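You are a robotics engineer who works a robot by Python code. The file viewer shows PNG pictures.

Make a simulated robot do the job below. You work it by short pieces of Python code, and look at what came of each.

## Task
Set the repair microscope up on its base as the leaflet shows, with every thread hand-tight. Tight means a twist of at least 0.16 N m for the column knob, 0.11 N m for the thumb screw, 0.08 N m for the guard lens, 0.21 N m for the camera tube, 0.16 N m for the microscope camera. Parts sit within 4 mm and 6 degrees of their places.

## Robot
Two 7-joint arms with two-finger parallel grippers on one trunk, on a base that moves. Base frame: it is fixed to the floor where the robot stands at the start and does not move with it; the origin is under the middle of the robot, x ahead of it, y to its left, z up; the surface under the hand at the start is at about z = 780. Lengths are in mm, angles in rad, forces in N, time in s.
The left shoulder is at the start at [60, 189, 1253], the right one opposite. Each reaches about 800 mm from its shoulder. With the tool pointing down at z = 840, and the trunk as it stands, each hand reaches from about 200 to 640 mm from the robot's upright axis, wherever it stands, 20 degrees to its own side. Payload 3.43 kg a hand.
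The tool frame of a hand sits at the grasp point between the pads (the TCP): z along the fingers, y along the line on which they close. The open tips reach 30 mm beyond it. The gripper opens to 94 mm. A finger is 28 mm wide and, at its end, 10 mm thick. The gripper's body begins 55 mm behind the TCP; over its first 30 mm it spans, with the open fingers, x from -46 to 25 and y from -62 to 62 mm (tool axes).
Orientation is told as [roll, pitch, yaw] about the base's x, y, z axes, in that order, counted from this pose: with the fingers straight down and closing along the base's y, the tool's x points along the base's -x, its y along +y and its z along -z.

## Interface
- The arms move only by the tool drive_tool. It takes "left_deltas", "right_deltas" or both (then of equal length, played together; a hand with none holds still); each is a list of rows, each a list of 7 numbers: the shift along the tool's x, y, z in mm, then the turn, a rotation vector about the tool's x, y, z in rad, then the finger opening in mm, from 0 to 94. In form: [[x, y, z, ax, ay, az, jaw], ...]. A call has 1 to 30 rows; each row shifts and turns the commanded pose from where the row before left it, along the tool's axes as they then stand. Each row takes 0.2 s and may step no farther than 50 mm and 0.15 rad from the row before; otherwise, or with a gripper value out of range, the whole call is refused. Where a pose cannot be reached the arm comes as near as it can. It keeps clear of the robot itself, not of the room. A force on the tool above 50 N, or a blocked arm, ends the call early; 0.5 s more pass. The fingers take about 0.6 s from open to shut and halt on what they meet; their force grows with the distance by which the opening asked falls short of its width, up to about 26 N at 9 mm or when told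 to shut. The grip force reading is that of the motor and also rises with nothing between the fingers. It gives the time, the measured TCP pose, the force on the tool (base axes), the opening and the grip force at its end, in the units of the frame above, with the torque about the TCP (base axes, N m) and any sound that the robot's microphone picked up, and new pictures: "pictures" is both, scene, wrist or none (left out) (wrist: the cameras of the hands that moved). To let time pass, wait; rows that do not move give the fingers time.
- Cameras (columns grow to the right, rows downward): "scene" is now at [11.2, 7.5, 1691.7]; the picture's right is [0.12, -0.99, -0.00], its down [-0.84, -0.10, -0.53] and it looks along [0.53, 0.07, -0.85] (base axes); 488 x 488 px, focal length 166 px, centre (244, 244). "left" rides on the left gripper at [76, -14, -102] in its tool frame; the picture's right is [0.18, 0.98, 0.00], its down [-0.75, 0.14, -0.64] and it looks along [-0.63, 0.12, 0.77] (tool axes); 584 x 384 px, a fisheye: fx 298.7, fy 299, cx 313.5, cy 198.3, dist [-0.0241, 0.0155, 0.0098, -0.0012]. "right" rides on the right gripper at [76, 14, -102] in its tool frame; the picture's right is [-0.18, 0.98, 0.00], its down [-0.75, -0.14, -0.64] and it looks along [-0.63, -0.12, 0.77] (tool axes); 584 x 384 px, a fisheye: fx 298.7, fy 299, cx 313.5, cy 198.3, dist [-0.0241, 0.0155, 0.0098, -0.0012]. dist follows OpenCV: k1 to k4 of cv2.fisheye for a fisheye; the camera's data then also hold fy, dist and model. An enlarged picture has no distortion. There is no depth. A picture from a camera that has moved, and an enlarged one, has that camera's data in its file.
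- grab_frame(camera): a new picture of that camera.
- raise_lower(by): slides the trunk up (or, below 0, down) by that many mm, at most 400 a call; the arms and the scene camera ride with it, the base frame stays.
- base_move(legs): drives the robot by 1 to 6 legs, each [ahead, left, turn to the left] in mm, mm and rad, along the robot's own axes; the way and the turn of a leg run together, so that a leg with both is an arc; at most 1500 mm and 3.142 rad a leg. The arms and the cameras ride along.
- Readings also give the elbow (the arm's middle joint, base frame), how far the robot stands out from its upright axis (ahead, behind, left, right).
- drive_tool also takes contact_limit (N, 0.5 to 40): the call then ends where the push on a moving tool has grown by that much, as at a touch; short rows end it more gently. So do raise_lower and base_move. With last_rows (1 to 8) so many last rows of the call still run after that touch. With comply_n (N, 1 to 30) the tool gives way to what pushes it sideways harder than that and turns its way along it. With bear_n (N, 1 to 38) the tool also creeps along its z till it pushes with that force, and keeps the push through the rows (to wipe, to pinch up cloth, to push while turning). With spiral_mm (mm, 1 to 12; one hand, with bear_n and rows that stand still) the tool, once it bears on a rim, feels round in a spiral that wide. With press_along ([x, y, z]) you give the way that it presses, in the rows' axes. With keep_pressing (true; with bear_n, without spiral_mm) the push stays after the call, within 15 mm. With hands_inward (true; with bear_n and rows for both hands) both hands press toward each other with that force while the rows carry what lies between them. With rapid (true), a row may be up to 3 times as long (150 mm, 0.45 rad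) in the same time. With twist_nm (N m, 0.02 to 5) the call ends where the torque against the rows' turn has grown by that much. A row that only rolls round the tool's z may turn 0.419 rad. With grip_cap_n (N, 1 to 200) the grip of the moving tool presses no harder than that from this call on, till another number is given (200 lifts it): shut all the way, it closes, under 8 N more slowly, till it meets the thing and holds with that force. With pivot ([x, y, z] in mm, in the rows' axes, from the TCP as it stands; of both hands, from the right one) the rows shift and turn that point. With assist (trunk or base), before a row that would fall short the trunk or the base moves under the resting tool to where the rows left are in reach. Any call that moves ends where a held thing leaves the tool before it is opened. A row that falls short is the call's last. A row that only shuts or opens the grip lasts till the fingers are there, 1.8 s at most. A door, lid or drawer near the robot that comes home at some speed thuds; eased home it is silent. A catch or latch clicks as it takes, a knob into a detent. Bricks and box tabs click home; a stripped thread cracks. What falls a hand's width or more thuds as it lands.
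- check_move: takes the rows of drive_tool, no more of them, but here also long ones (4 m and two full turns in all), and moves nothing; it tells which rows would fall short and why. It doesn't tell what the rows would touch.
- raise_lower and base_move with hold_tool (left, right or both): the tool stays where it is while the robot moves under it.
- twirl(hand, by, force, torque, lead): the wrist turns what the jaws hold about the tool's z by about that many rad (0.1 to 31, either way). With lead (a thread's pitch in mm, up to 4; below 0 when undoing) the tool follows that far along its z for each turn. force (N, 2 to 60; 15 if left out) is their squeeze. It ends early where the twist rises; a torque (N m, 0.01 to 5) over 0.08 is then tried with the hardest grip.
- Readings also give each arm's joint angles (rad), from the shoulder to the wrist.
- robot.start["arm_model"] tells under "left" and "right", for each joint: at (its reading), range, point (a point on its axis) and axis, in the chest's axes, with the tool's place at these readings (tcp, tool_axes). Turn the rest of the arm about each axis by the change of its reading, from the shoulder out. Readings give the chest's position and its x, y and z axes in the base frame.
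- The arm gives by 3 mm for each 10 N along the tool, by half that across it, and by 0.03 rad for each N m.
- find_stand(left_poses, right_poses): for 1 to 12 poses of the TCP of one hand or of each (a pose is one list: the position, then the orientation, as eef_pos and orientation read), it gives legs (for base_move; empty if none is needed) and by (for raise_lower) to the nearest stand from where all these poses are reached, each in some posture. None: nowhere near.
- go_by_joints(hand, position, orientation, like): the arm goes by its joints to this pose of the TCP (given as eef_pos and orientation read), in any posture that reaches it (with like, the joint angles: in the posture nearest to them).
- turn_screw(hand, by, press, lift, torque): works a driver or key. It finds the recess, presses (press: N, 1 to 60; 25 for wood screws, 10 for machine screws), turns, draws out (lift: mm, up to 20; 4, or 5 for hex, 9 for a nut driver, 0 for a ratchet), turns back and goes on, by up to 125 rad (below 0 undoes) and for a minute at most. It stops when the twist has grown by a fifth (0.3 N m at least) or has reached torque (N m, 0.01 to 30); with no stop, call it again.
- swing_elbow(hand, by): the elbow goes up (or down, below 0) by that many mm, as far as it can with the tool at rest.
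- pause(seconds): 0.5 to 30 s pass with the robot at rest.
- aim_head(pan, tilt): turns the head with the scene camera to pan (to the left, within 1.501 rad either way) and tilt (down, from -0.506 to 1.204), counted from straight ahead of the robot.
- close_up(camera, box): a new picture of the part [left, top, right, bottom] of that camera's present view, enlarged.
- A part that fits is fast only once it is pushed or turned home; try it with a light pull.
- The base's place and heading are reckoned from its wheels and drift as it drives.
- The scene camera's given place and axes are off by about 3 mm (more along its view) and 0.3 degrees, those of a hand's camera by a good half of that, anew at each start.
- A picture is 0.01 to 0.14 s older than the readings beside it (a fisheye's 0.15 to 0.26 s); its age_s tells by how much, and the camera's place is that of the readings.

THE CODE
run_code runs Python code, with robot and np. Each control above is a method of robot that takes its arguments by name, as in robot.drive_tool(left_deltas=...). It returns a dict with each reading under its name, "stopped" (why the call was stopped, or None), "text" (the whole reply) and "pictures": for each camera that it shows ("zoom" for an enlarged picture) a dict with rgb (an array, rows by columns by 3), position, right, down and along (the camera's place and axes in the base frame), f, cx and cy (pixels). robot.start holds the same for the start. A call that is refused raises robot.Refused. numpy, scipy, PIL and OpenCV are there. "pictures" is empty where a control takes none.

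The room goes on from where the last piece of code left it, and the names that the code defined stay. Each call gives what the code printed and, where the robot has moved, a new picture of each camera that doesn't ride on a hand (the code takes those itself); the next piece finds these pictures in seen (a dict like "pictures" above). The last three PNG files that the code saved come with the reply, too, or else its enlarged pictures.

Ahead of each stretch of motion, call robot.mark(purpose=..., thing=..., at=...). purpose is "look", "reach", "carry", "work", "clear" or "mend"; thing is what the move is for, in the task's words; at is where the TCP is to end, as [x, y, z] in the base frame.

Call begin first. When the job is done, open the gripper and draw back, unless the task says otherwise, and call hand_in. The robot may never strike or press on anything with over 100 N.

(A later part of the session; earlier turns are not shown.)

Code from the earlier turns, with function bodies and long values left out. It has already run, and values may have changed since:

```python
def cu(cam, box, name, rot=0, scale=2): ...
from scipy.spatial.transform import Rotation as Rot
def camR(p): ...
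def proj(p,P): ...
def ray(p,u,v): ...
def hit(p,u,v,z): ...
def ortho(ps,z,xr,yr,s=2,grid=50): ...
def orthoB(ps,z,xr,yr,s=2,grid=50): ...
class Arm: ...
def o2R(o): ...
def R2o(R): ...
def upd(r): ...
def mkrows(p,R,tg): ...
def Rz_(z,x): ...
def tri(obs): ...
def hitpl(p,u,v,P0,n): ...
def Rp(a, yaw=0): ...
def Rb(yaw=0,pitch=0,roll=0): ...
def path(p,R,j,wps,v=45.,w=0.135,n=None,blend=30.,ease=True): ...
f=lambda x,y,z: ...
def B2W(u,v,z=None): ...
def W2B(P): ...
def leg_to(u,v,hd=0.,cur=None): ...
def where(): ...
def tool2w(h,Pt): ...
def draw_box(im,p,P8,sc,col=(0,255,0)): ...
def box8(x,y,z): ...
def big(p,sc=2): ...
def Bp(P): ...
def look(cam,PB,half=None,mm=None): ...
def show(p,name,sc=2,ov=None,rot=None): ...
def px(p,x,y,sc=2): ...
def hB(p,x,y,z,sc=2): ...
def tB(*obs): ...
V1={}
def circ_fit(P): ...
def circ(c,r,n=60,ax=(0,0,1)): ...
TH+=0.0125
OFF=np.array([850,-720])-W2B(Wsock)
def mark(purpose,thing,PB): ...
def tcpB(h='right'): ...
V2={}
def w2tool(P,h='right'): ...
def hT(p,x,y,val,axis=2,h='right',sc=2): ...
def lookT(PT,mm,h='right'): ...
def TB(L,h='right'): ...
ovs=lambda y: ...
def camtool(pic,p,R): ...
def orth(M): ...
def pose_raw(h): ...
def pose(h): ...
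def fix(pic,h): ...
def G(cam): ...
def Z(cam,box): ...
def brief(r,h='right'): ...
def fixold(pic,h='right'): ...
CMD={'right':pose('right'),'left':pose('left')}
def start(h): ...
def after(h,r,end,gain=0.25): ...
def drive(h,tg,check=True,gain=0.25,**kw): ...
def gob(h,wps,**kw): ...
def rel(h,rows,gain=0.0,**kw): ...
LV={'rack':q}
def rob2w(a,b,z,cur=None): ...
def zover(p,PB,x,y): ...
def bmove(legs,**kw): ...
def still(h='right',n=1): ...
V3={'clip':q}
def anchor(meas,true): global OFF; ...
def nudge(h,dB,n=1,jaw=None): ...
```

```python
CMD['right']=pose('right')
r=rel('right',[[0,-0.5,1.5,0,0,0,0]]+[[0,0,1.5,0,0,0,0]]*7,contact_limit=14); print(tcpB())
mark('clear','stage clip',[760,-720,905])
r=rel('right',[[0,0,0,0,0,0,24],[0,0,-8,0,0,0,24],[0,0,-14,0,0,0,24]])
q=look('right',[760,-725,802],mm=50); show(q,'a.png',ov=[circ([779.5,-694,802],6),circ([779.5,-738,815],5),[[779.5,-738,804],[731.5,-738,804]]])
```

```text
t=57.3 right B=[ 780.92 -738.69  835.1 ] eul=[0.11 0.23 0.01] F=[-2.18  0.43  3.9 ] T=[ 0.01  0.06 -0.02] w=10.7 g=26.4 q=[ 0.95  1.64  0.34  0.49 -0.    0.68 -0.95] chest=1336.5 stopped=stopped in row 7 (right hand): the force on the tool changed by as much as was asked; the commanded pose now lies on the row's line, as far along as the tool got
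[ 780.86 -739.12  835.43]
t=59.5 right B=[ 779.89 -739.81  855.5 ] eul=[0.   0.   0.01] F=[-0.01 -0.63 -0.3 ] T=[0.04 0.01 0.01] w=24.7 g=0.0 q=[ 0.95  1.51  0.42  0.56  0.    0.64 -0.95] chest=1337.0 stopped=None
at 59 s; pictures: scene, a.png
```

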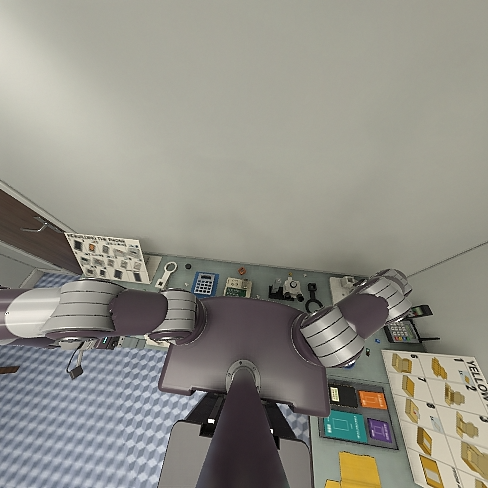

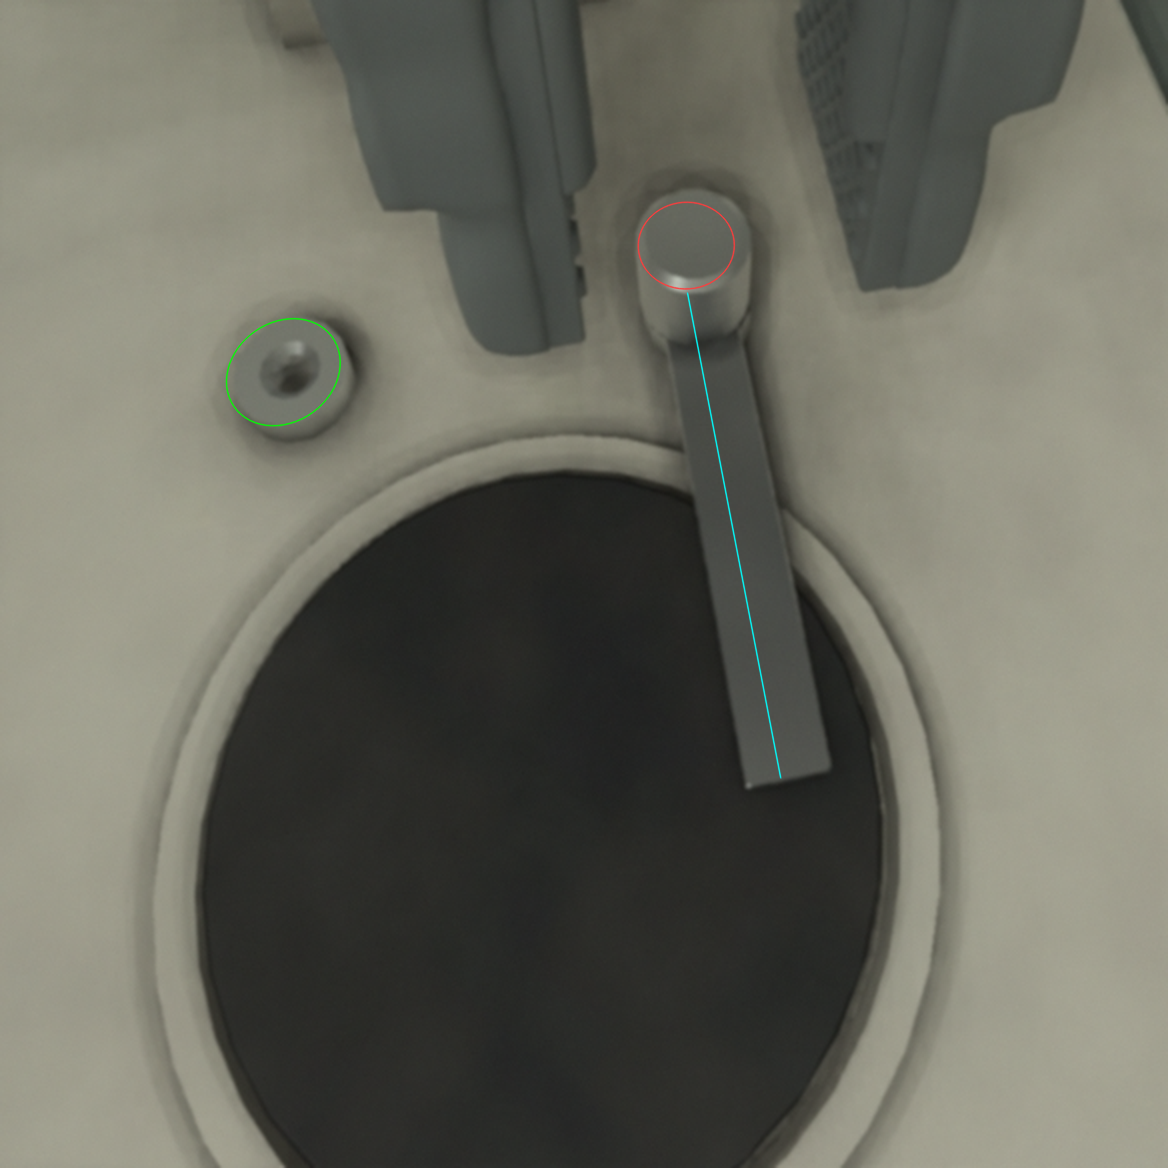

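```python
r=gob('right',[([778,-736,890],Rb(),24),([740,-700,925],Rb(),24)])
mark('reach','stage clip',[478.5,-248,840])
bmove([leg_to(255,-153)])
r=gob('right',[([500,-450,935],Rb(),24),([478.5,-248,905],Rb(),24),([478.5,-248,868],Rb(),24)],blend=60)
q=look('right',[462,-248,812],mm=42); show(q,'a.png',ov=[circ([478.5,-248,820],5)]); print(tcpB(),W2B(CMD['right'][0]))
```

```text
t=60.7 right B=[ 737.64 -699.44  924.1 ] eul=[-0.11 -0.63 -0.11] F=[ 0.01  0.95 -0.8 ] T=[-0.02  0.01  0.02] w=24.7 g=0.1 q=[ 0.98  1.    0.75  0.97  0.02  0.42 -1.  ] chest=1337.0 stopped=None
t 62.7 stopped None robot at [ 251.12 -152.15] heading 0.46
t=65.8 right B=[ 478.42 -247.62  868.5 ] eul=[-0.06  0.   -0.11] F=[0.32 0.31 0.3 ] T=[ 0.01 -0.   -0.01] w=24.7 g=0.1 q=[-0.51  0.79  1.3   1.36  0.   -0.3   0.52] chest=1337.2 stopped=None
[ 478.85 -247.89  868.69] [ 478.59 -247.97  868.17]
at 66 s; pictures: scene, a.png
```

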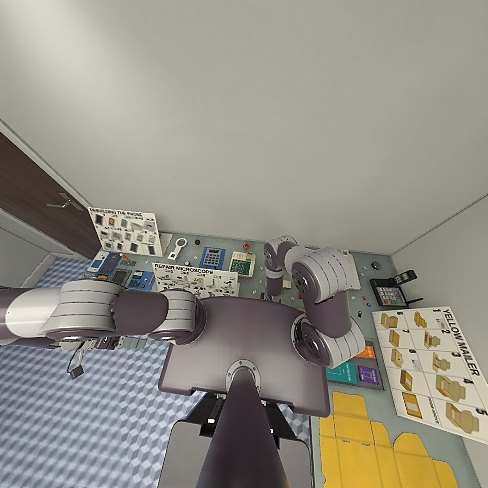

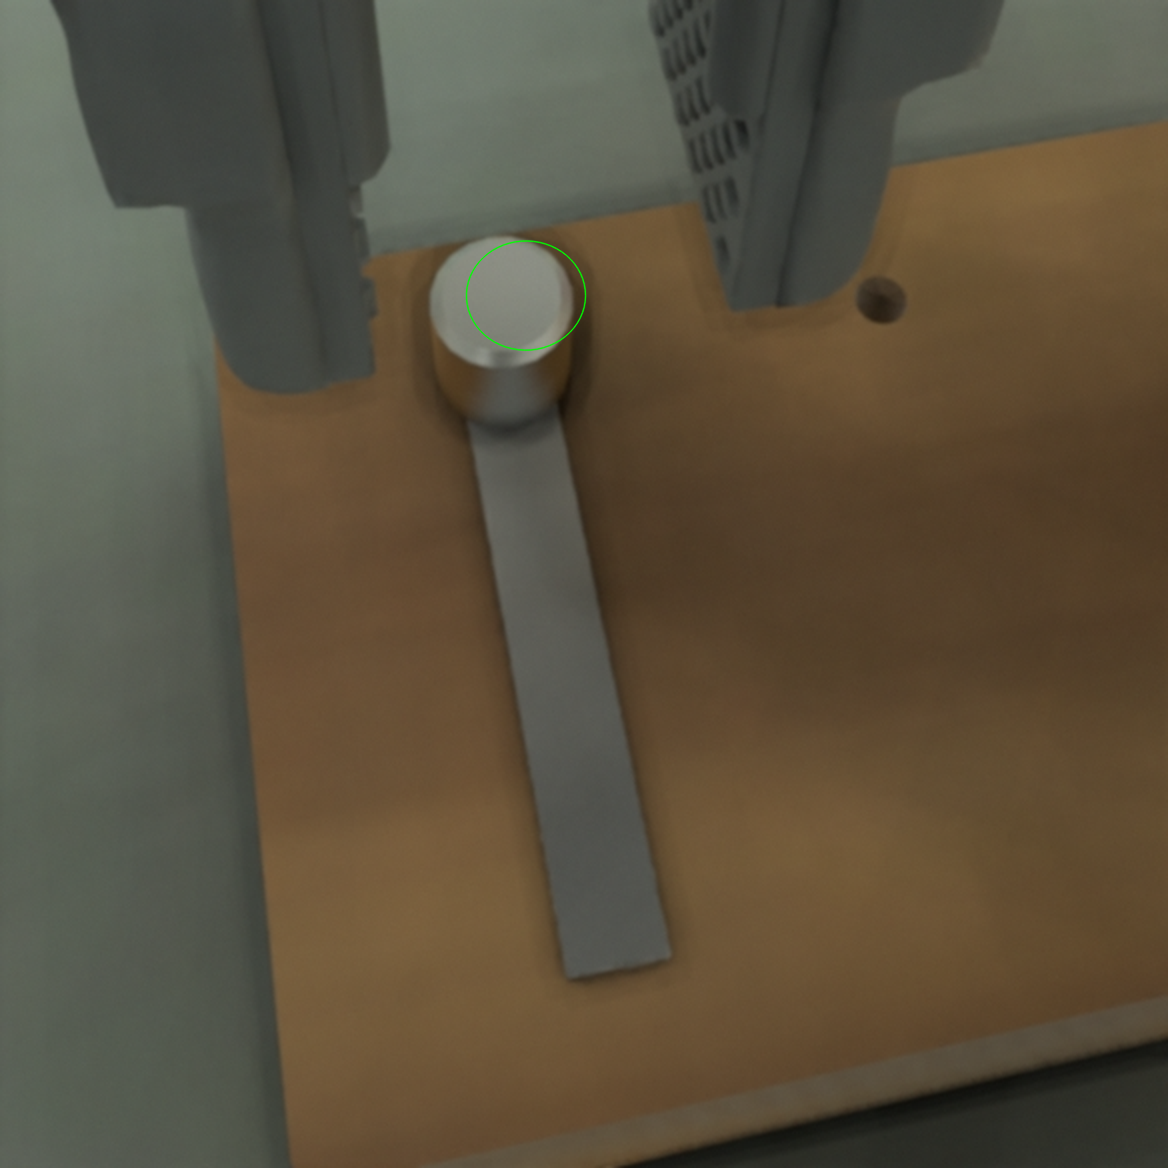

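```python
c=hB(q,502,294,820); print(c,hB(q,568,979,809),hB(q,671,958,809))
r=gob('right',[([c[0],c[1],854],Rb(),22),([c[0],c[1],840.3],Rb(),20)],n=5)
r=rel('right',[[0,0,0,0,0,0,0]])
mark('carry','stage clip',[780,-694,835])
assert 9<r['right_width']<13
r=gob('right',[([c[0],c[1],875],Rb(),0),([485,-300,920],Rb(),0),([550,-600,925],Rb(),0),([577,-694,895],Rb(),0)],blend=25,v=40)
bmove([leg_to(456,-156)])
print(tcpB())
q=look('right',[765,-710,802],mm=60); show(q,'a.png',ov=[circ([733,-716.3,800],35),circ([779.5,-694,802.5],6),circ([779.5,-738,815],5)])
```

```text
[ 478.92 -246.03  820.  ] [ 430.28 -242.09  809.  ] [ 430.2  -249.72  809.  ]
t=67.5 right B=[ 480.24 -245.39  838.7 ] eul=[ 0.17  0.17 -0.11] F=[-0.25  0.51  0.6 ] T=[-0.05 -0.   -0.03] w=19.8 g=0.2 q=[-0.51  0.92  1.28  1.25 -0.02 -0.3   0.53] chest=1337.1 stopped=None
t=68.6 right B=[ 480.81 -245.27  839.  ] eul=[ 0.17  0.17 -0.11] F=[0.53 2.46 0.8 ] T=[ 0.05  0.02 -0.02] w=10.7 g=25.9 q=[-0.5   0.92  1.28  1.25 -0.02 -0.3   0.53] chest=1337.1 stopped=None
    left_mean force : [0.03, 0.16, 0.11]
    right_mean force : [-0.36, 0.08, 0.0]
t=72.7 right B=[ 578.29 -692.86  894.5 ] eul=[-0.   -0.11  0.06] F=[-0.03  0.54 -0.9 ] T=[-0.01  0.03 -0.01] w=10.7 g=25.9 q=[ 0.94  1.2   0.54  0.99  0.    0.41 -0.93] chest=1336.9 stopped=None
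t 74.8 stopped None robot at [ 463.03 -152.31] heading 0.06
[ 782.55 -699.07  894.79]
at 75 s; pictures: scene, a.png
```

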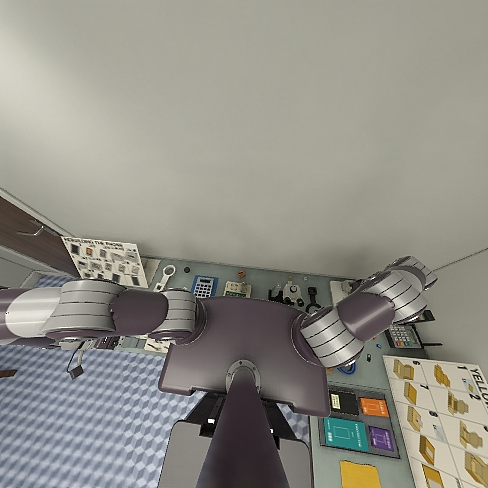

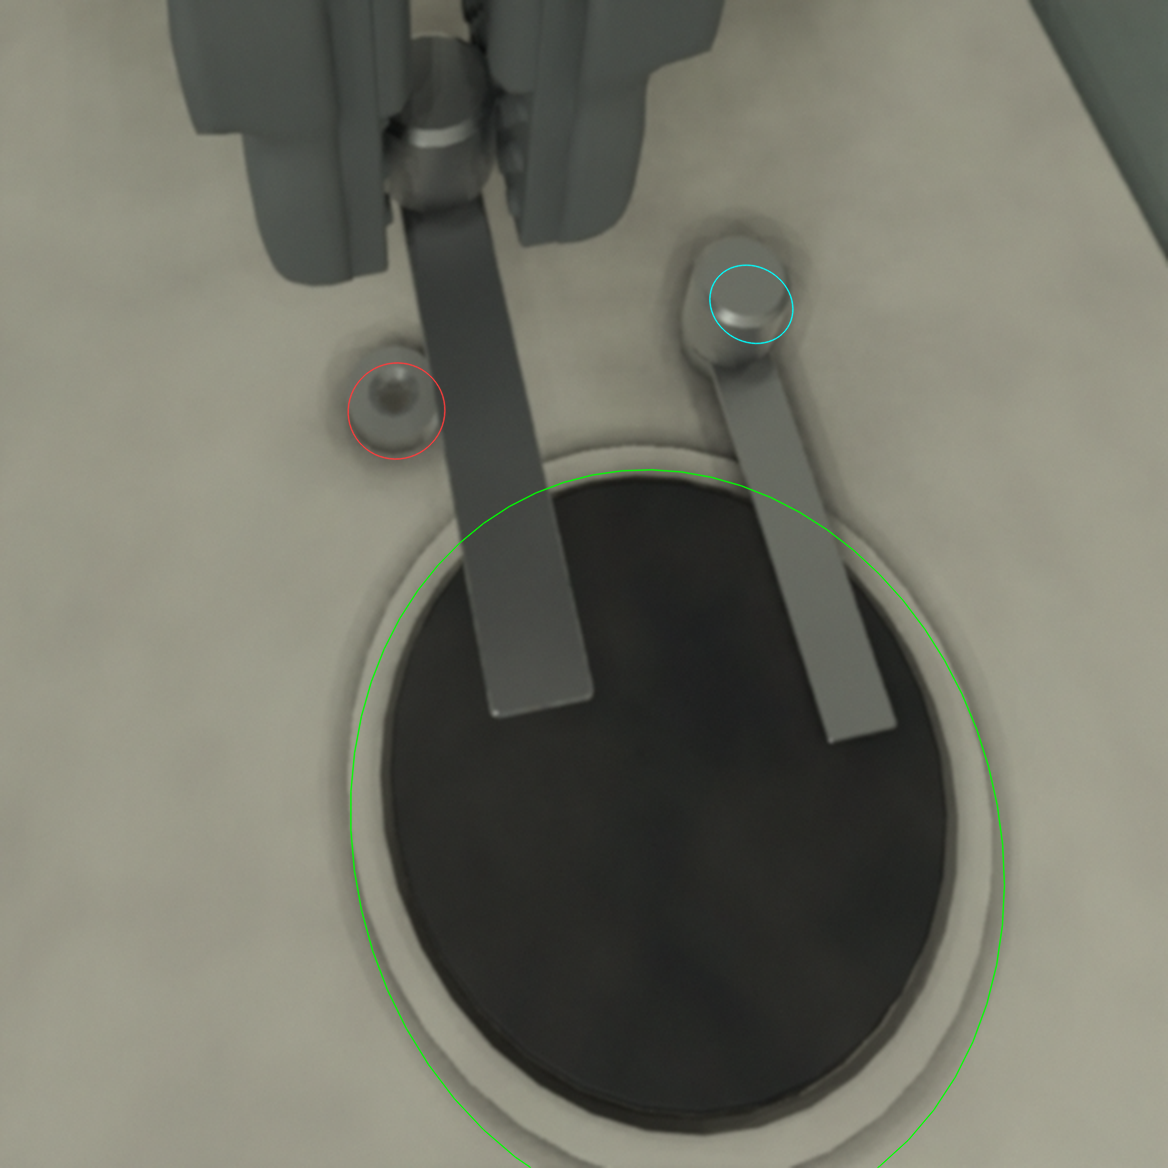

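```python
h1=hB(q,392,390,802.5); print(h1,hB(q,740,277,815),hB(q,830,743,804),hB(q,896,725,804))
for z in (30,31): print(hT(q,494,718,z),hT(q,594,697,z),hT(q,436,80,z-11))
anchor(h1,[779.5,-694])
r=gob('right',[([780.8,-694,870],Rb(),0),([780.8,-694,847],Rb(),0)],n=6)
q=look('right',[775,-712,802],mm=42); show(q,'a.png',ov=[circ([733,-716.3,800],35),circ([779.5,-694,802.5],6),circ([779.5,-738,815],5)]); print(tcpB())
```

```text
[ 782.09 -693.88  802.5 ] [ 783.06 -737.72  815.  ] [ 734.27 -733.82  804.  ] [ 734.56 -741.49  804.  ]
[50.54  4.35 30.  ] [50.54 -3.37 30.  ] [ 1.71 -0.29 19.  ]
[50.35  4.28 31.  ] [50.35 -3.5  31.  ] [ 1.1 -0.4 20. ]
OFF [9.36 8.21]
t=76.4 right B=[ 780.31 -692.53  846.2 ] eul=[0.11 0.   0.18] F=[ 0.15 -0.48 -0.7 ] T=[-0.01  0.03  0.01] w=10.7 g=25.6 q=[ 0.93  1.38  0.5   0.87  0.    0.4  -0.93] chest=1337.5 stopped=None
[ 779.89 -692.17  846.41]
at 76 s; pictures: scene, a.png
```

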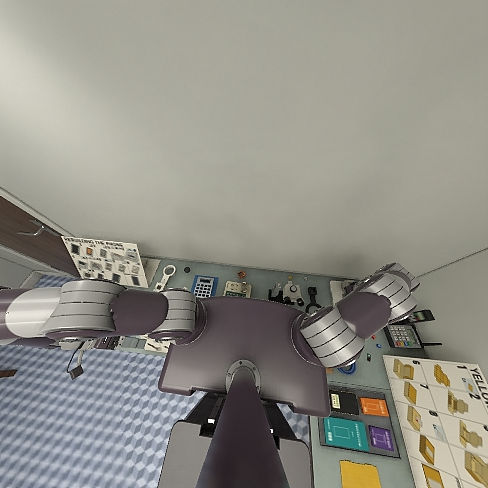

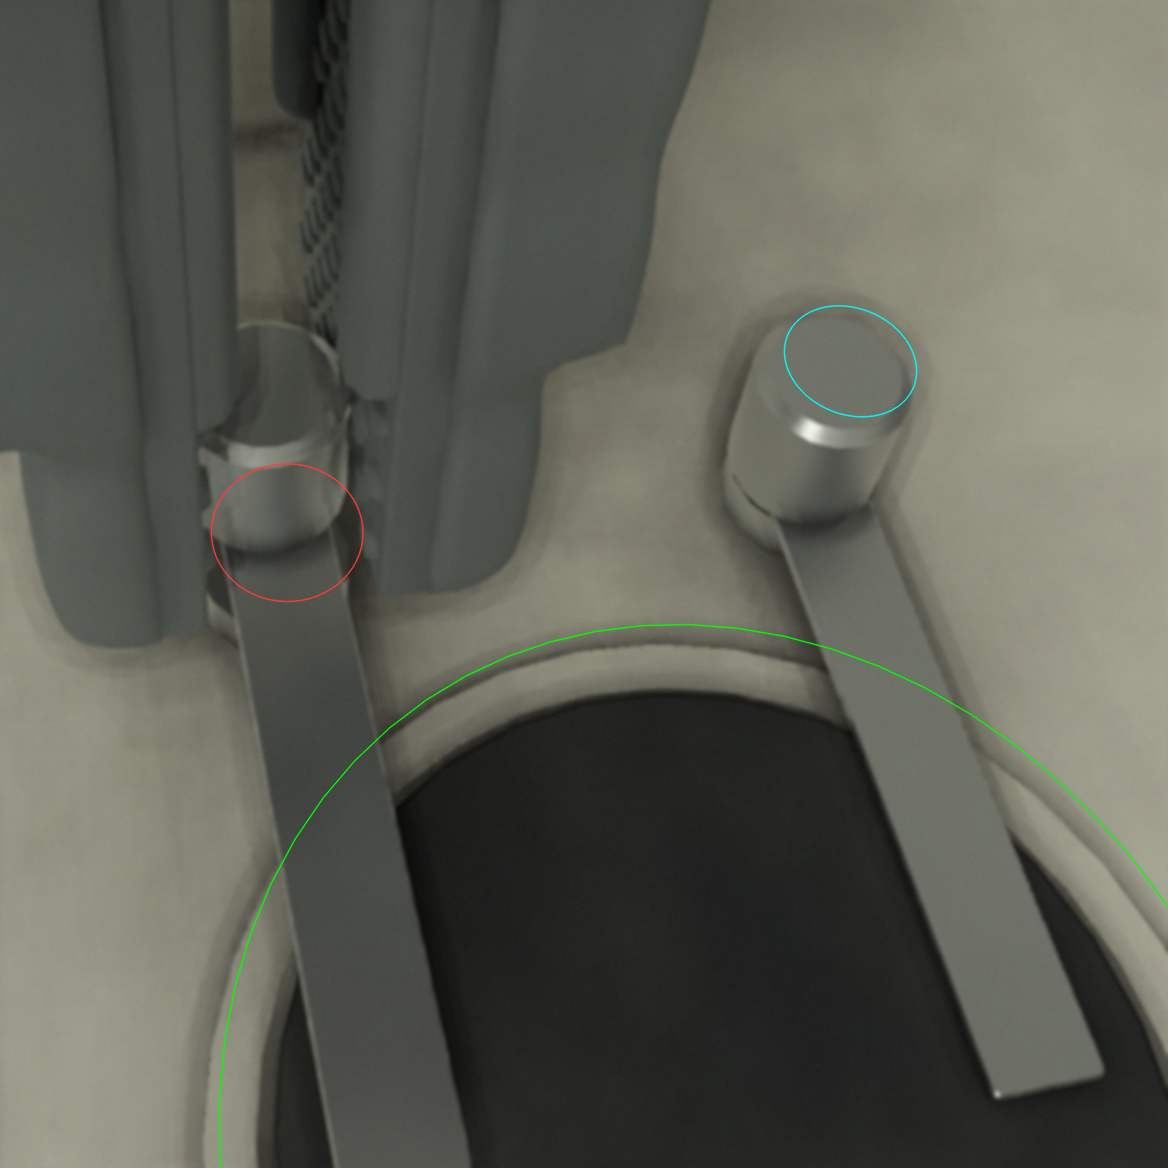

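```python
r=rel('right',nudge('right',[0.1,-0.7,-1.5])+nudge('right',[0,0,-19.5],13),contact_limit=10); print(tcpB())
q=look('right',[760,-712,802],mm=50); show(q,'a.png',ov=[circ([779.5,-738,815],5)])
```

```text
t=79.3 right B=[ 781.02 -693.83  834.6 ] eul=[0.23 0.   0.18] F=[-0.68  1.71  1.4 ] T=[ 0.05 -0.03  0.03] w=10.7 g=26.1 q=[ 0.93  1.44  0.47  0.82  0.01  0.42 -0.94] chest=1336.9 stopped=stopped in row 12 (right hand): the force on the tool changed by as much as was asked; the commanded pose now lies on the row's line, as far along as the tool got
[ 780.92 -694.47  834.75]
at 79 s; pictures: scene, a.png
```

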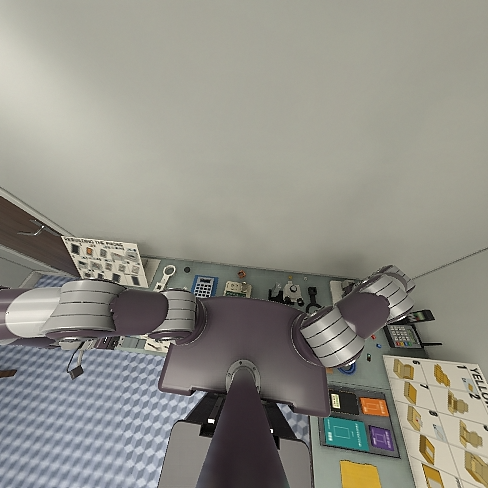

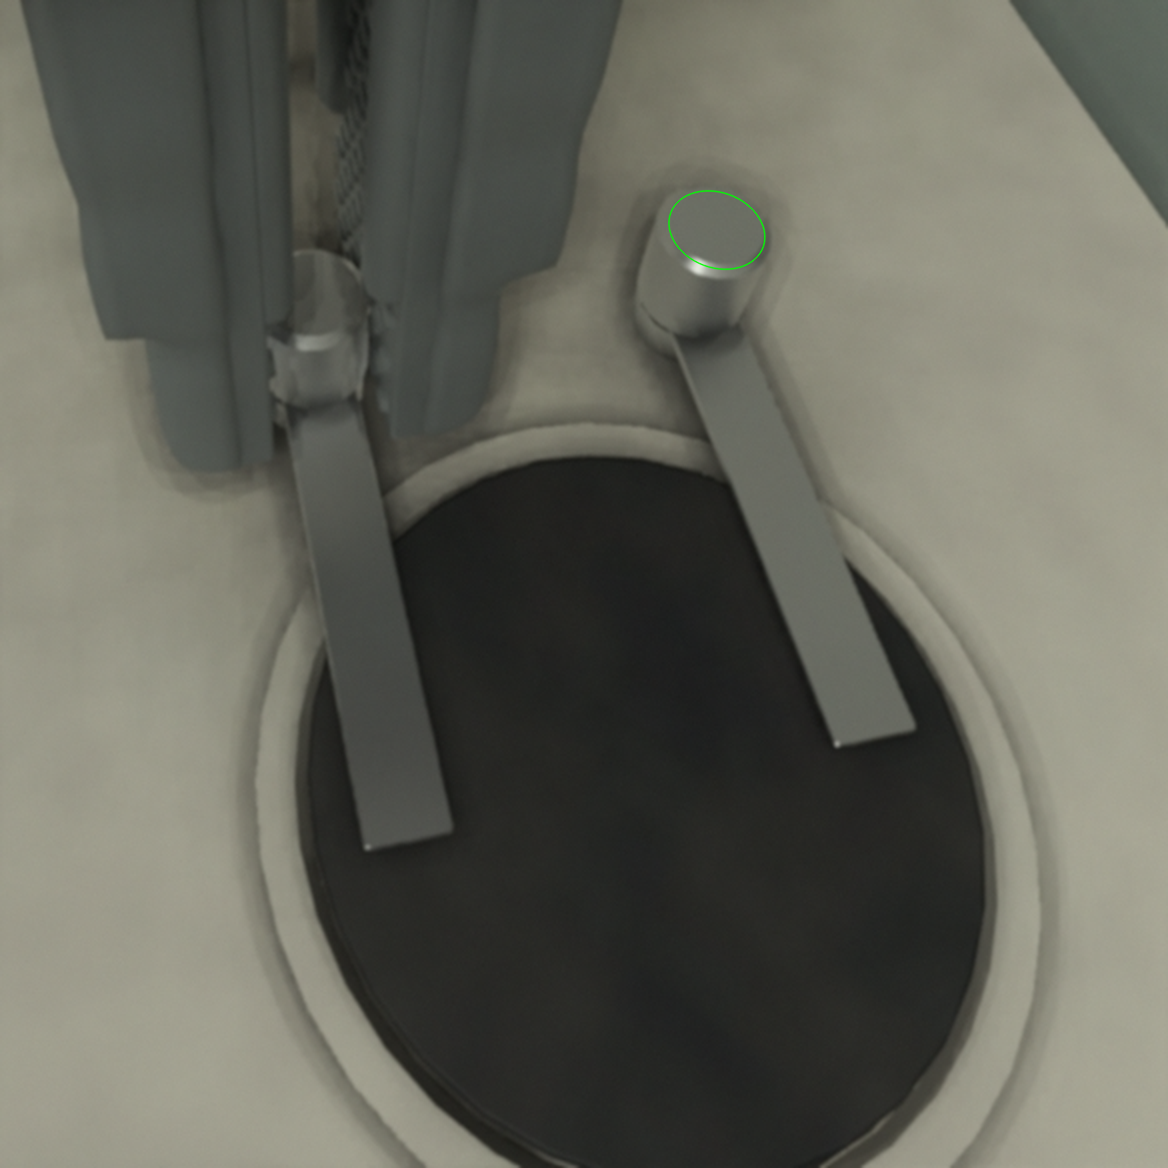

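```python
_fix=fix
def fix(pic,h):
    pic=_fix(pic,h); pic['frame']=(TH,OFF.copy()); return pic
def reframe(pic):
    "move an older picture into the present wheel frame"
    th,off=pic['frame']; Rz=Rot.from_euler('z',TH-th).as_matrix(); pic=dict(pic)
    pb_=Rot.from_euler('z',-th).apply(np.array(pic['position']))+np.r_[off,0]; pic['position']=Bp(pb_)
    for k in ('right','down','along'): pic[k]=Rz@np.array(pic[k])
    pic['frame']=(TH,OFF.copy()); return pic
for D in (V1,V2,V3,LV):
    for k in D:
        for a in (D[k] if isinstance(D[k],list) else [D[k]]): a.setdefault('frame',(TH,np.array([13.19,12.32]) if D is not V3 else np.array([12.5,8.3])))
mark('clear','stage clip',[790,-680,940])
r=rel('right',[[0,0,0,0,0,0,24]])
r=gob('right',[([781,-694,870],Rb(),26),([790,-685,945],Rb(),40)])
V4={'sock':look('right',[847,-716,850],mm=50)}; show(V4['sock'],'a.png')
V4['clips']=look('right',[760,-716,802],mm=55); show(V4['clips'],'b.png',ov=[circ([779.5,-738,815],5),circ([779.5,-694,815],5),circ([733,-716.3,800],35)])
V4['brk']=look('right',[780,-525,795],mm=70); V4['head']=look('right',[760,-370,880],mm=120); show(V4['head'],'c.png'); V4['lens']=look('right',[825,-940,790],mm=60)
```

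```text
t=79.9 right B=[ 781.81 -694.32  834.5 ] eul=[0.23 0.   0.18] F=[ 0.12 -0.89 -0.2 ] T=[ 0.    0.   -0.02] w=23.3 g=0.0 q=[ 0.93  1.44  0.47  0.82  0.    0.42 -0.94] chest=1337.4 stopped=None
    left_mean force : [0.23, -0.14, -0.23]
    right_mean force : [-0.22, 0.33, 0.27]
t=81.4 right B=[ 790.05 -683.3   946.7 ] eul=[-0.29 -0.11  0.01] F=[ 0.03 -0.22  0.3 ] T=[0.02 0.   0.01] w=39.9 g=0.0 q=[ 0.9   1.    0.59  1.14  0.    0.4  -0.9 ] chest=1337.5 stopped=None
at 81 s; pictures: scene, a.png, b.png, c.png
```

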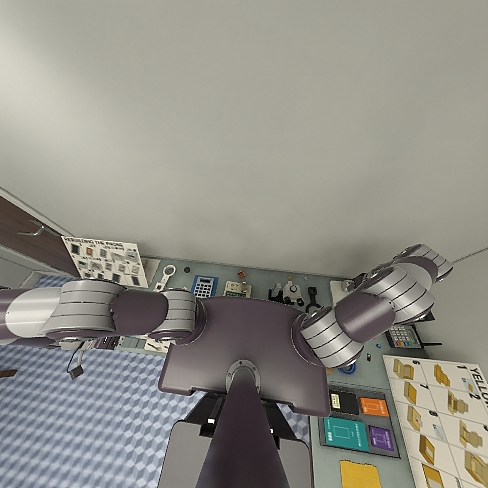

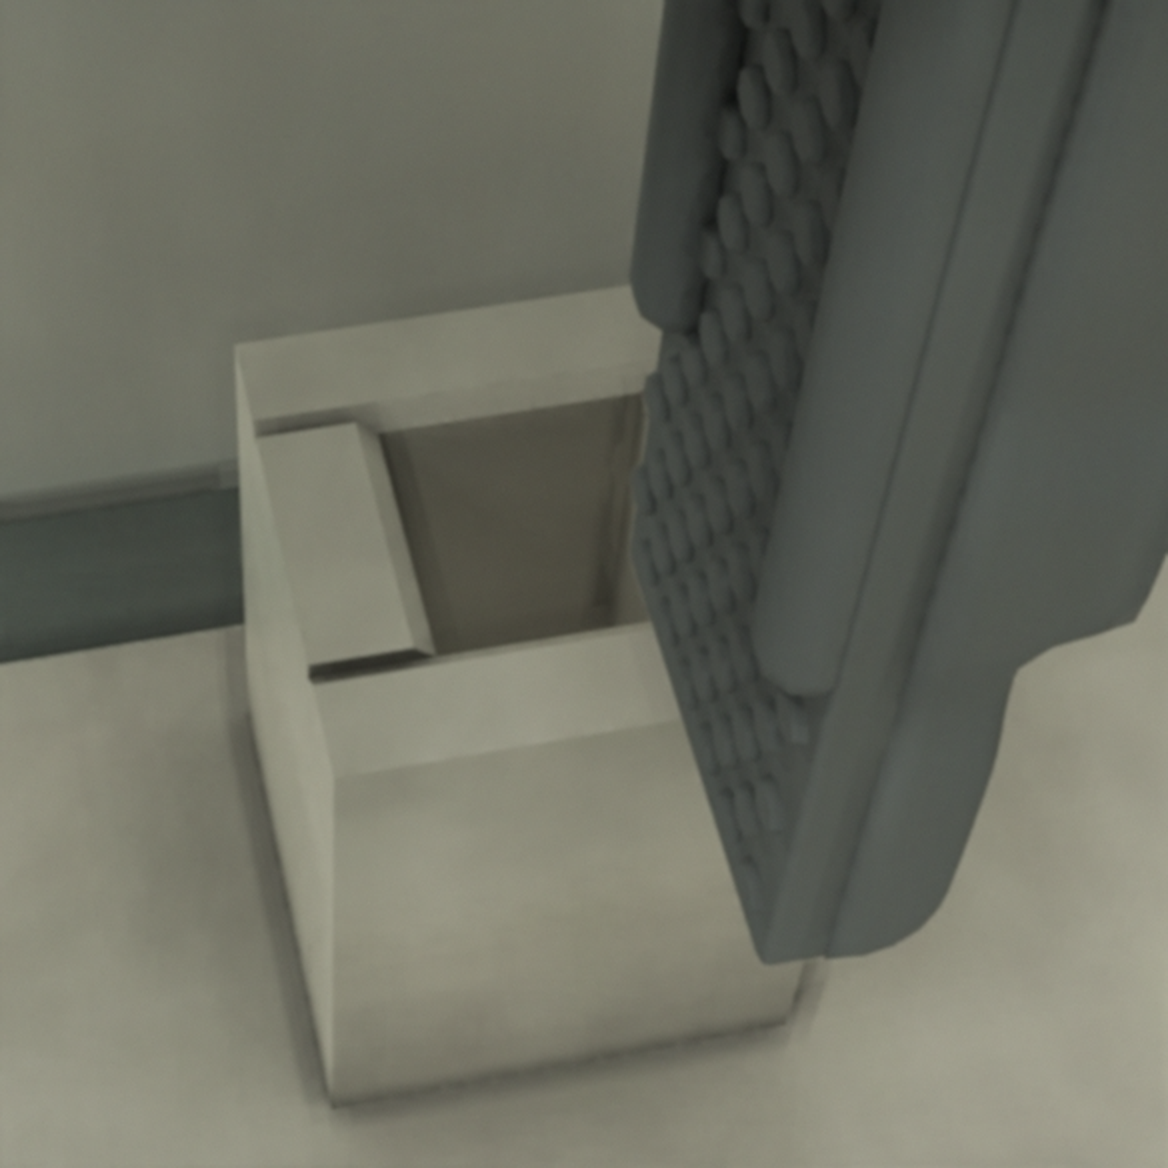

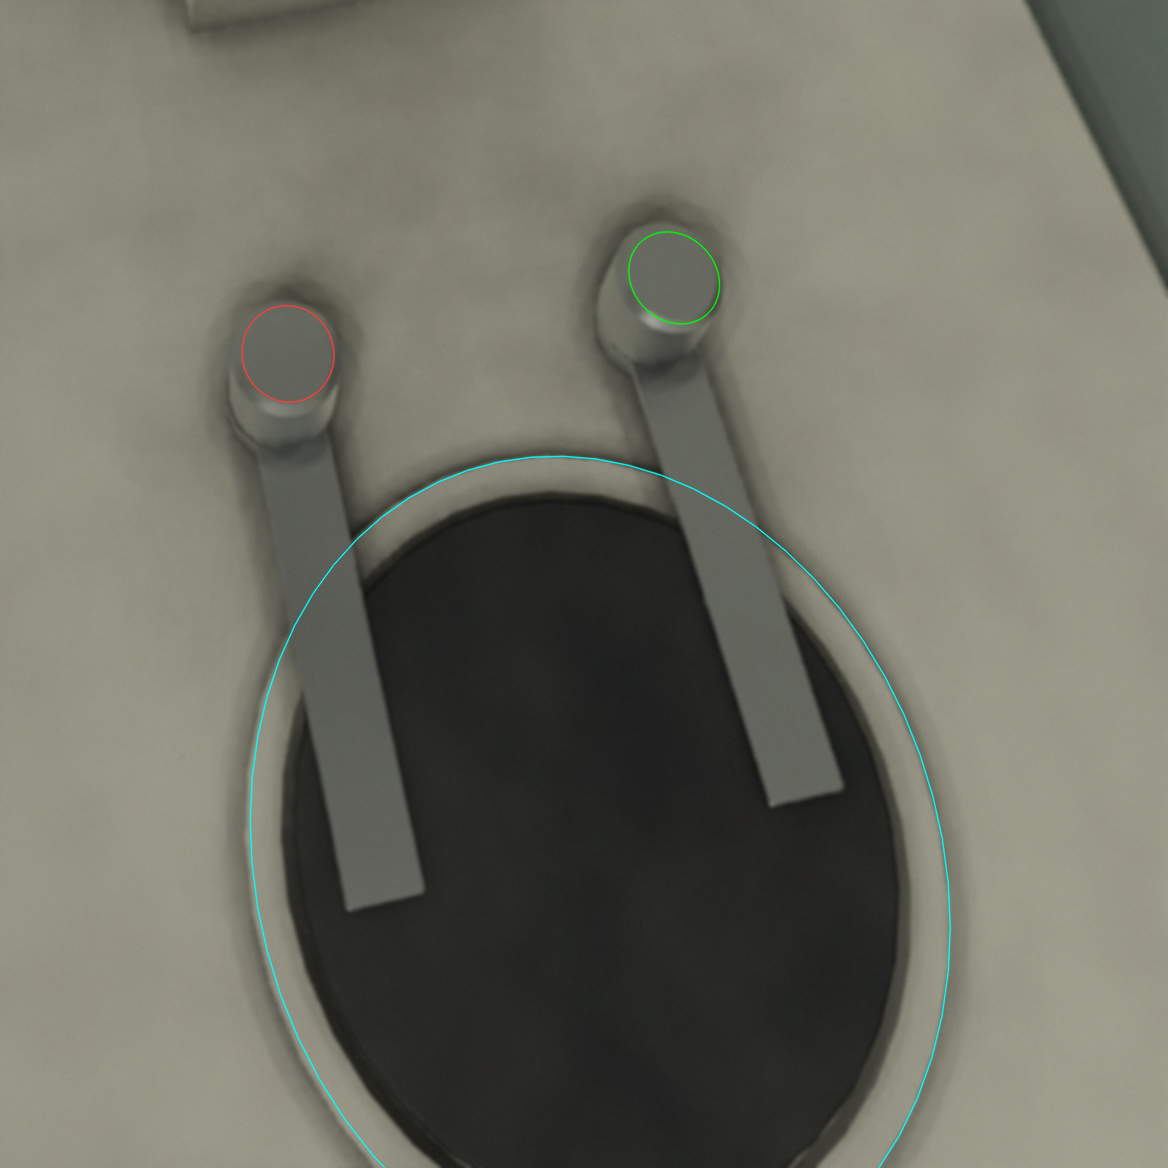

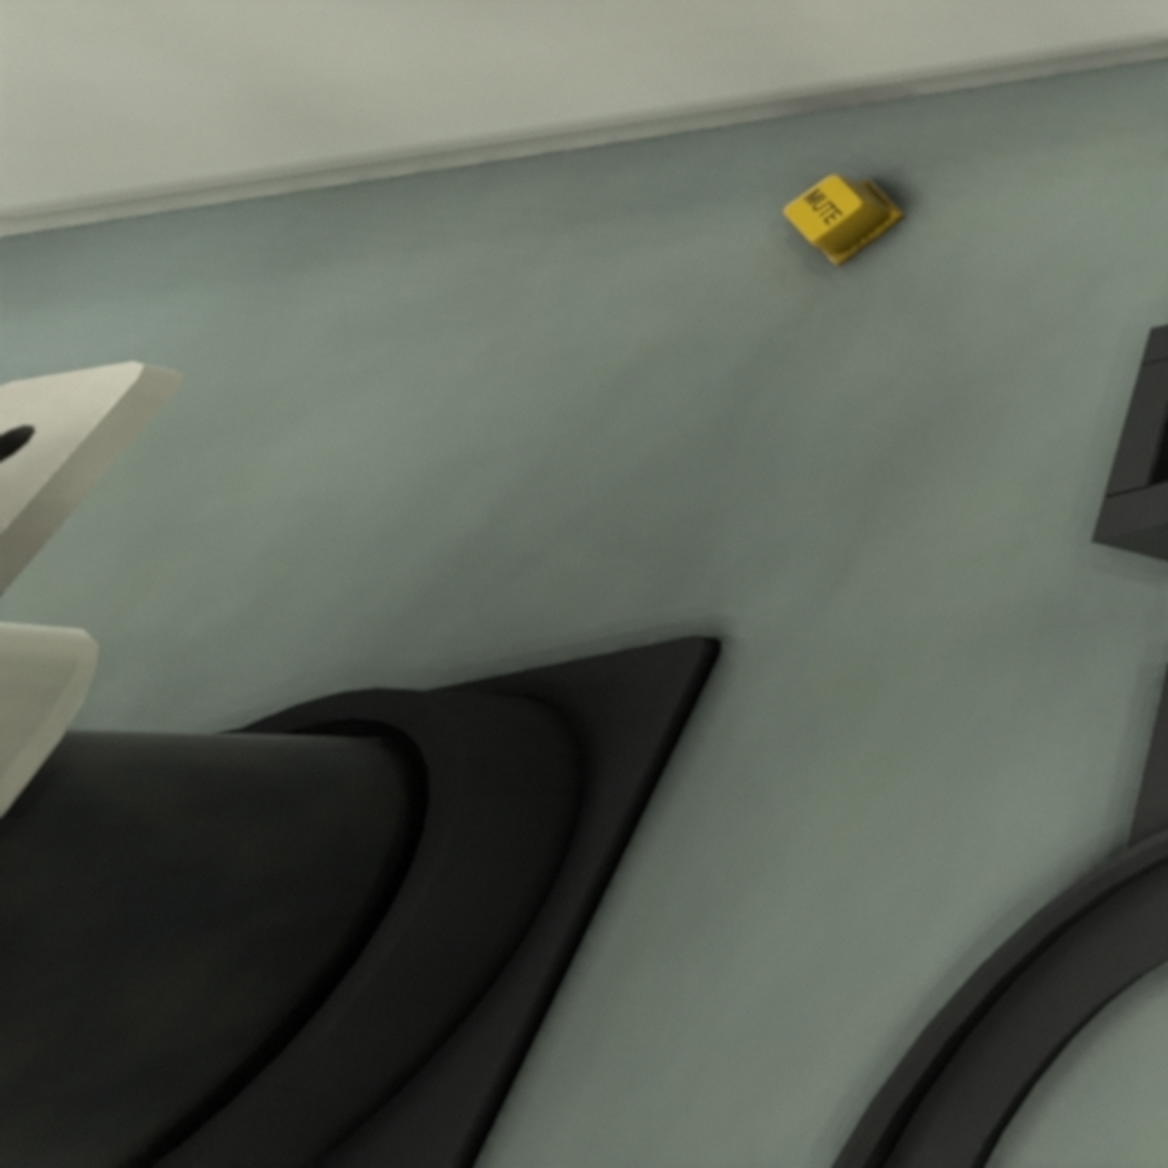

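```python
q=V4['sock']; c=hB(q,333,1107,798); print(c,hB(q,786,1024,798),zover(q,c,335,777)); zt=zover(q,c,335,777)[0]
print(hB(q,335,777,zt),hB(q,235,344,zt),'inner',hB(q,379,434,zt-1.5),hB(q,436,656,zt-1.5),hB(q,644,393,zt-1.5),'wall',hB(q,0,521,780.5),hB(q,200,492,780.5),hB(V4['head'],0,238,780.5),hB(V4['head'],1168,58,780.5))
hd=reframe(V1['head'])
for z in (950,955,960): print(z,[hB(hd,*a,z) for a in ((188,512),(160,681),(22,545))], hB(hd,35,598,z+13))
print(hB(hd,404,990,784),hB(hd,1018,503,784),hB(V4['head'],718,638,784))
mark('reach','column',[755,-287,935])
r=gob('right',[([770,-480,1030],Rb(),42),([757,-287,1030],Rb(),42)],blend=80)
V4['col']=look('right',[755,-287,900],mm=75); show(V4['col'],'a.png'); print(tcpB())
V4['head2']=look('right',[740,-375,890],mm=90); show(V4['head2'],'b.png')
```

```text
[ 824.94 -692.17  798.  ] [ 825.26 -738.08  798.  ] (np.float64(859.8), 0.2)
[ 825.   -691.99  859.8 ] [ 870.98 -691.48  859.8 ] inner [ 859.61 -702.55  858.3 ] [ 835.74 -702.61  858.3 ] [ 859.87 -726.95  858.3 ] wall [ 914.06 -667.84  780.5 ] [ 913.98 -692.48  780.5 ] [ 909.88 -188.57  780.5 ] [ 912.05 -456.69  780.5 ]
950 [array([ 774.61, -285.06,  950.  ]), array([ 748.74, -285.34,  950.  ]), array([ 774.91, -258.17,  950.  ])] [ 761.83 -269.89  963.  ]
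955 [array([ 772.94, -287.61,  955.  ]), array([ 747.48, -287.88,  955.  ]), array([ 773.23, -261.14,  955.  ])] [ 760.3  -272.79  968.  ]
960 [array([ 771.27, -290.15,  960.  ]), array([ 746.22, -290.42,  960.  ]), array([ 771.56, -264.11,  960.  ])] [ 758.77 -275.7   973.  ]
[ 715.22 -267.21  784.  ] [ 787.61 -416.57  784.  ] [ 784.31 -414.66  784.  ]
t=84.3 right B=[ 757.98 -284.7  1030.3 ] eul=[ 0.06 -0.11 -0.34] F=[0.41 0.28 0.  ] T=[0.   0.   0.01] w=42.2 g=0.0 q=[-0.24  0.19  1.09  1.8   0.02  0.07  0.23] chest=1333.3 stopped=None
[ 757.08 -284.87 1030.3 ]
at 84 s; pictures: scene, a.png, b.png
```

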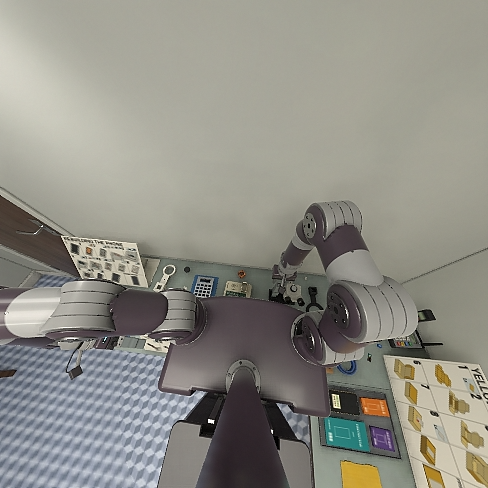

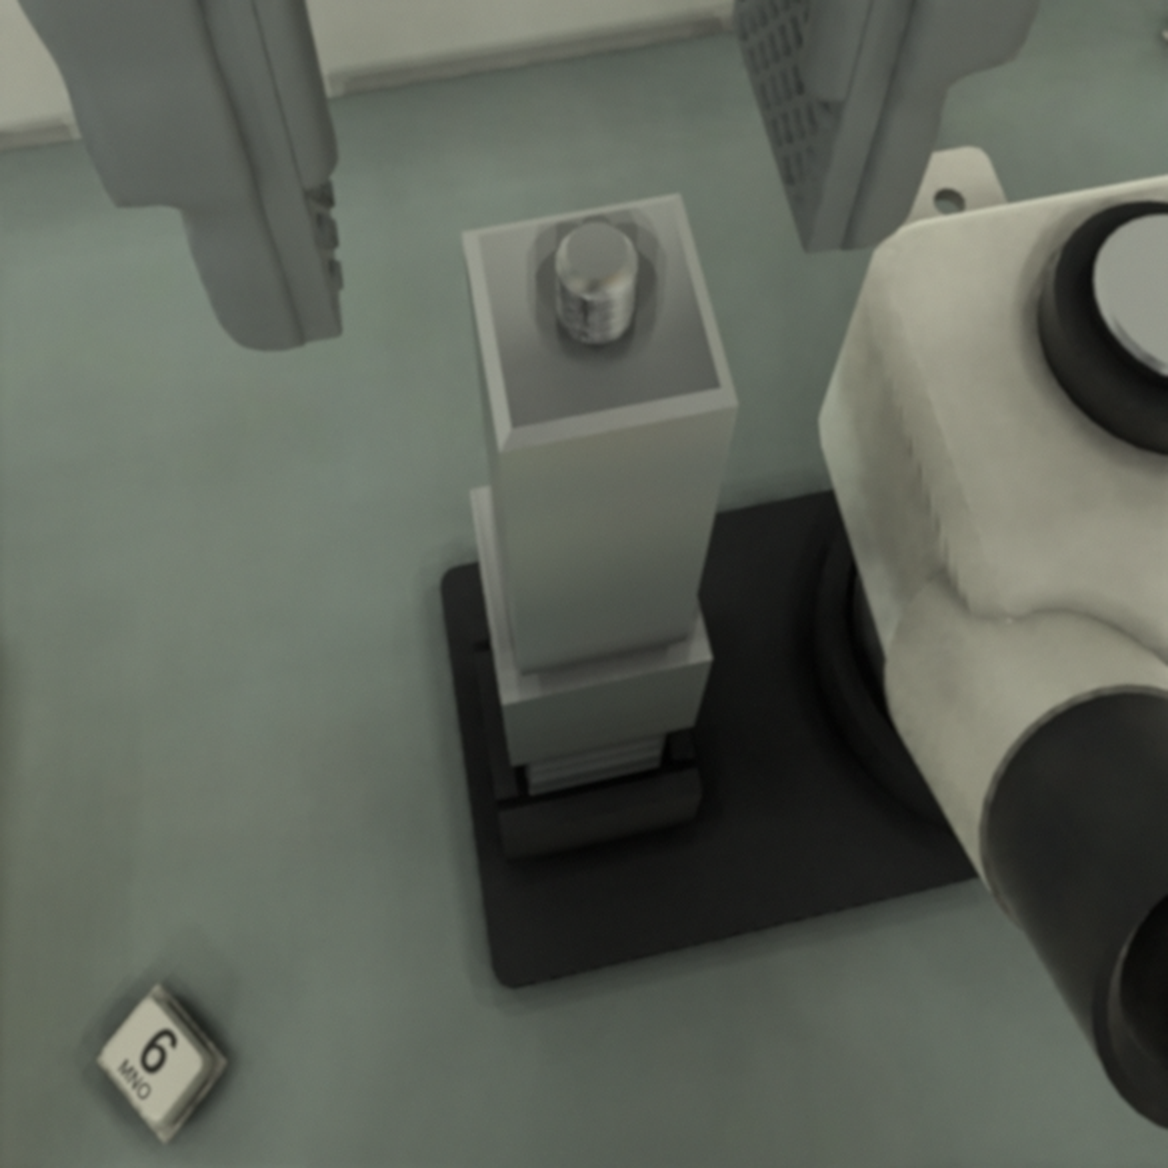

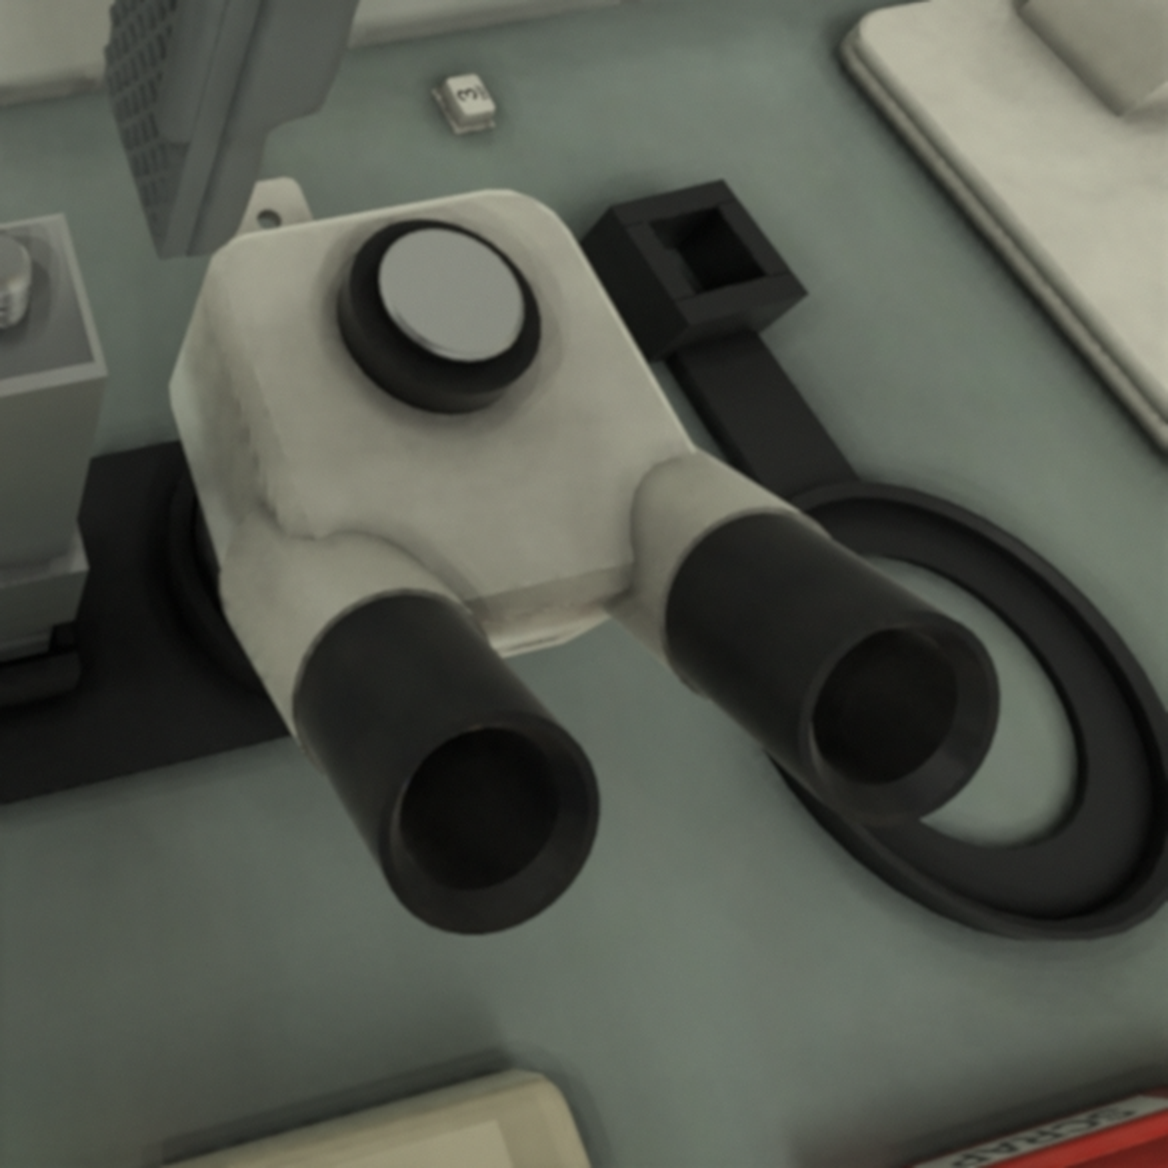

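```python
def rotframe(dth,about):
    global TH,OFF
    w=B2W(about[0],about[1]); TH+=dth; OFF=np.zeros(2); OFF=np.array(about[:2],float)-W2B(w)
rotframe(0.0085,[848,-714.8]); anchor([848,-714.8],[848,-715])
for D in (V4,):
    for k in D: D[k]['frame']=(TH,OFF.copy())
SOCK=np.array([848.,-715.]); RING=np.array([733.,-715.])
q=V4['col']
for z in (960,965,970,975):
    P=np.array([hB(q,*a,z) for a in ((462,234),(680,194),(738,405),(498,451))]); print(z,P.mean(0),np.linalg.norm(P-np.roll(P,1,0),axis=1),np.degrees(np.arctan2(*(P[0]+P[1]-P[2]-P[3])[[1,0]])))
hd=reframe(V1['head']); h2=V4['head2']
print(tB((q,738,405),(hd,160,681)),tB((q,680,194),(hd,188,512)),tB((q,712,658),(hd,404,777)),tB((q,595,250),(hd,35,598)),sep='\n')
print('port',tB((h2,451,295),(hd,733,511)),'tab hole',tB((h2,268,217),(hd,797,339)),'tubes',tB((h2,492,815),(hd,523,1076)),tB((h2,898,716),(hd,937,972)),sep='\n')
print(hB(q,519,672,890),hB(q,686,641,890),hB(q,528,793,810),hB(q,660,768,810))
```

```text
OFF [15.54 15.12]
960 [ 762.74 -289.4   960.  ] [27.43 27.81 27.71 27.89] -0.4054079921006786
965 [ 760.49 -288.84  965.  ] [26.63 27.01 26.91 27.08] -0.40540799210082507
970 [ 758.25 -288.29  970.  ] [25.84 26.2  26.11 26.27] -0.40540799210072537
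975 [ 756.   -287.73  975.  ] [25.04 25.4  25.31 25.47] -0.40540799210062384
(array([ 741.78, -299.73,  978.48]), [array([-0.4, -1.1]), array([0.1, 0.7])])
(array([ 765.45, -299.76,  979.52]), [array([-1.3, -2.9]), array([0.7, 2.1])])
(array([ 738.55, -302.89,  889.64]), [array([-0.6, -2.1]), array([0. , 1.7])])
(array([ 753.32, -287.32,  993.76]), [array([-1.9, -4.4]), array([0.8, 3.1])])
port
(array([ 760.75, -373.9 ,  932.24]), [array([-0.4, -0.8]), array([0.1, 0.8])])
tab hole
(array([ 815.95, -373.99,  861.5 ]), [array([-1.1, -2.3]), array([0.8, 2.6])])
tubes
(array([ 687.  , -342.5 ,  936.81]), [array([-0.9, -2.8]), array([-0.3,  2.7])])
(array([ 686.43, -404.9 ,  936.8 ]), [array([-1. , -1.9]), array([-0. ,  1.8])])
[ 742.78 -274.96  890.  ] [ 742.04 -299.68  890.  ] [ 741.37 -274.5   810.  ] [ 740.52 -299.25  810.  ]
at 84 s; pictures: none, as the robot has not moved
```

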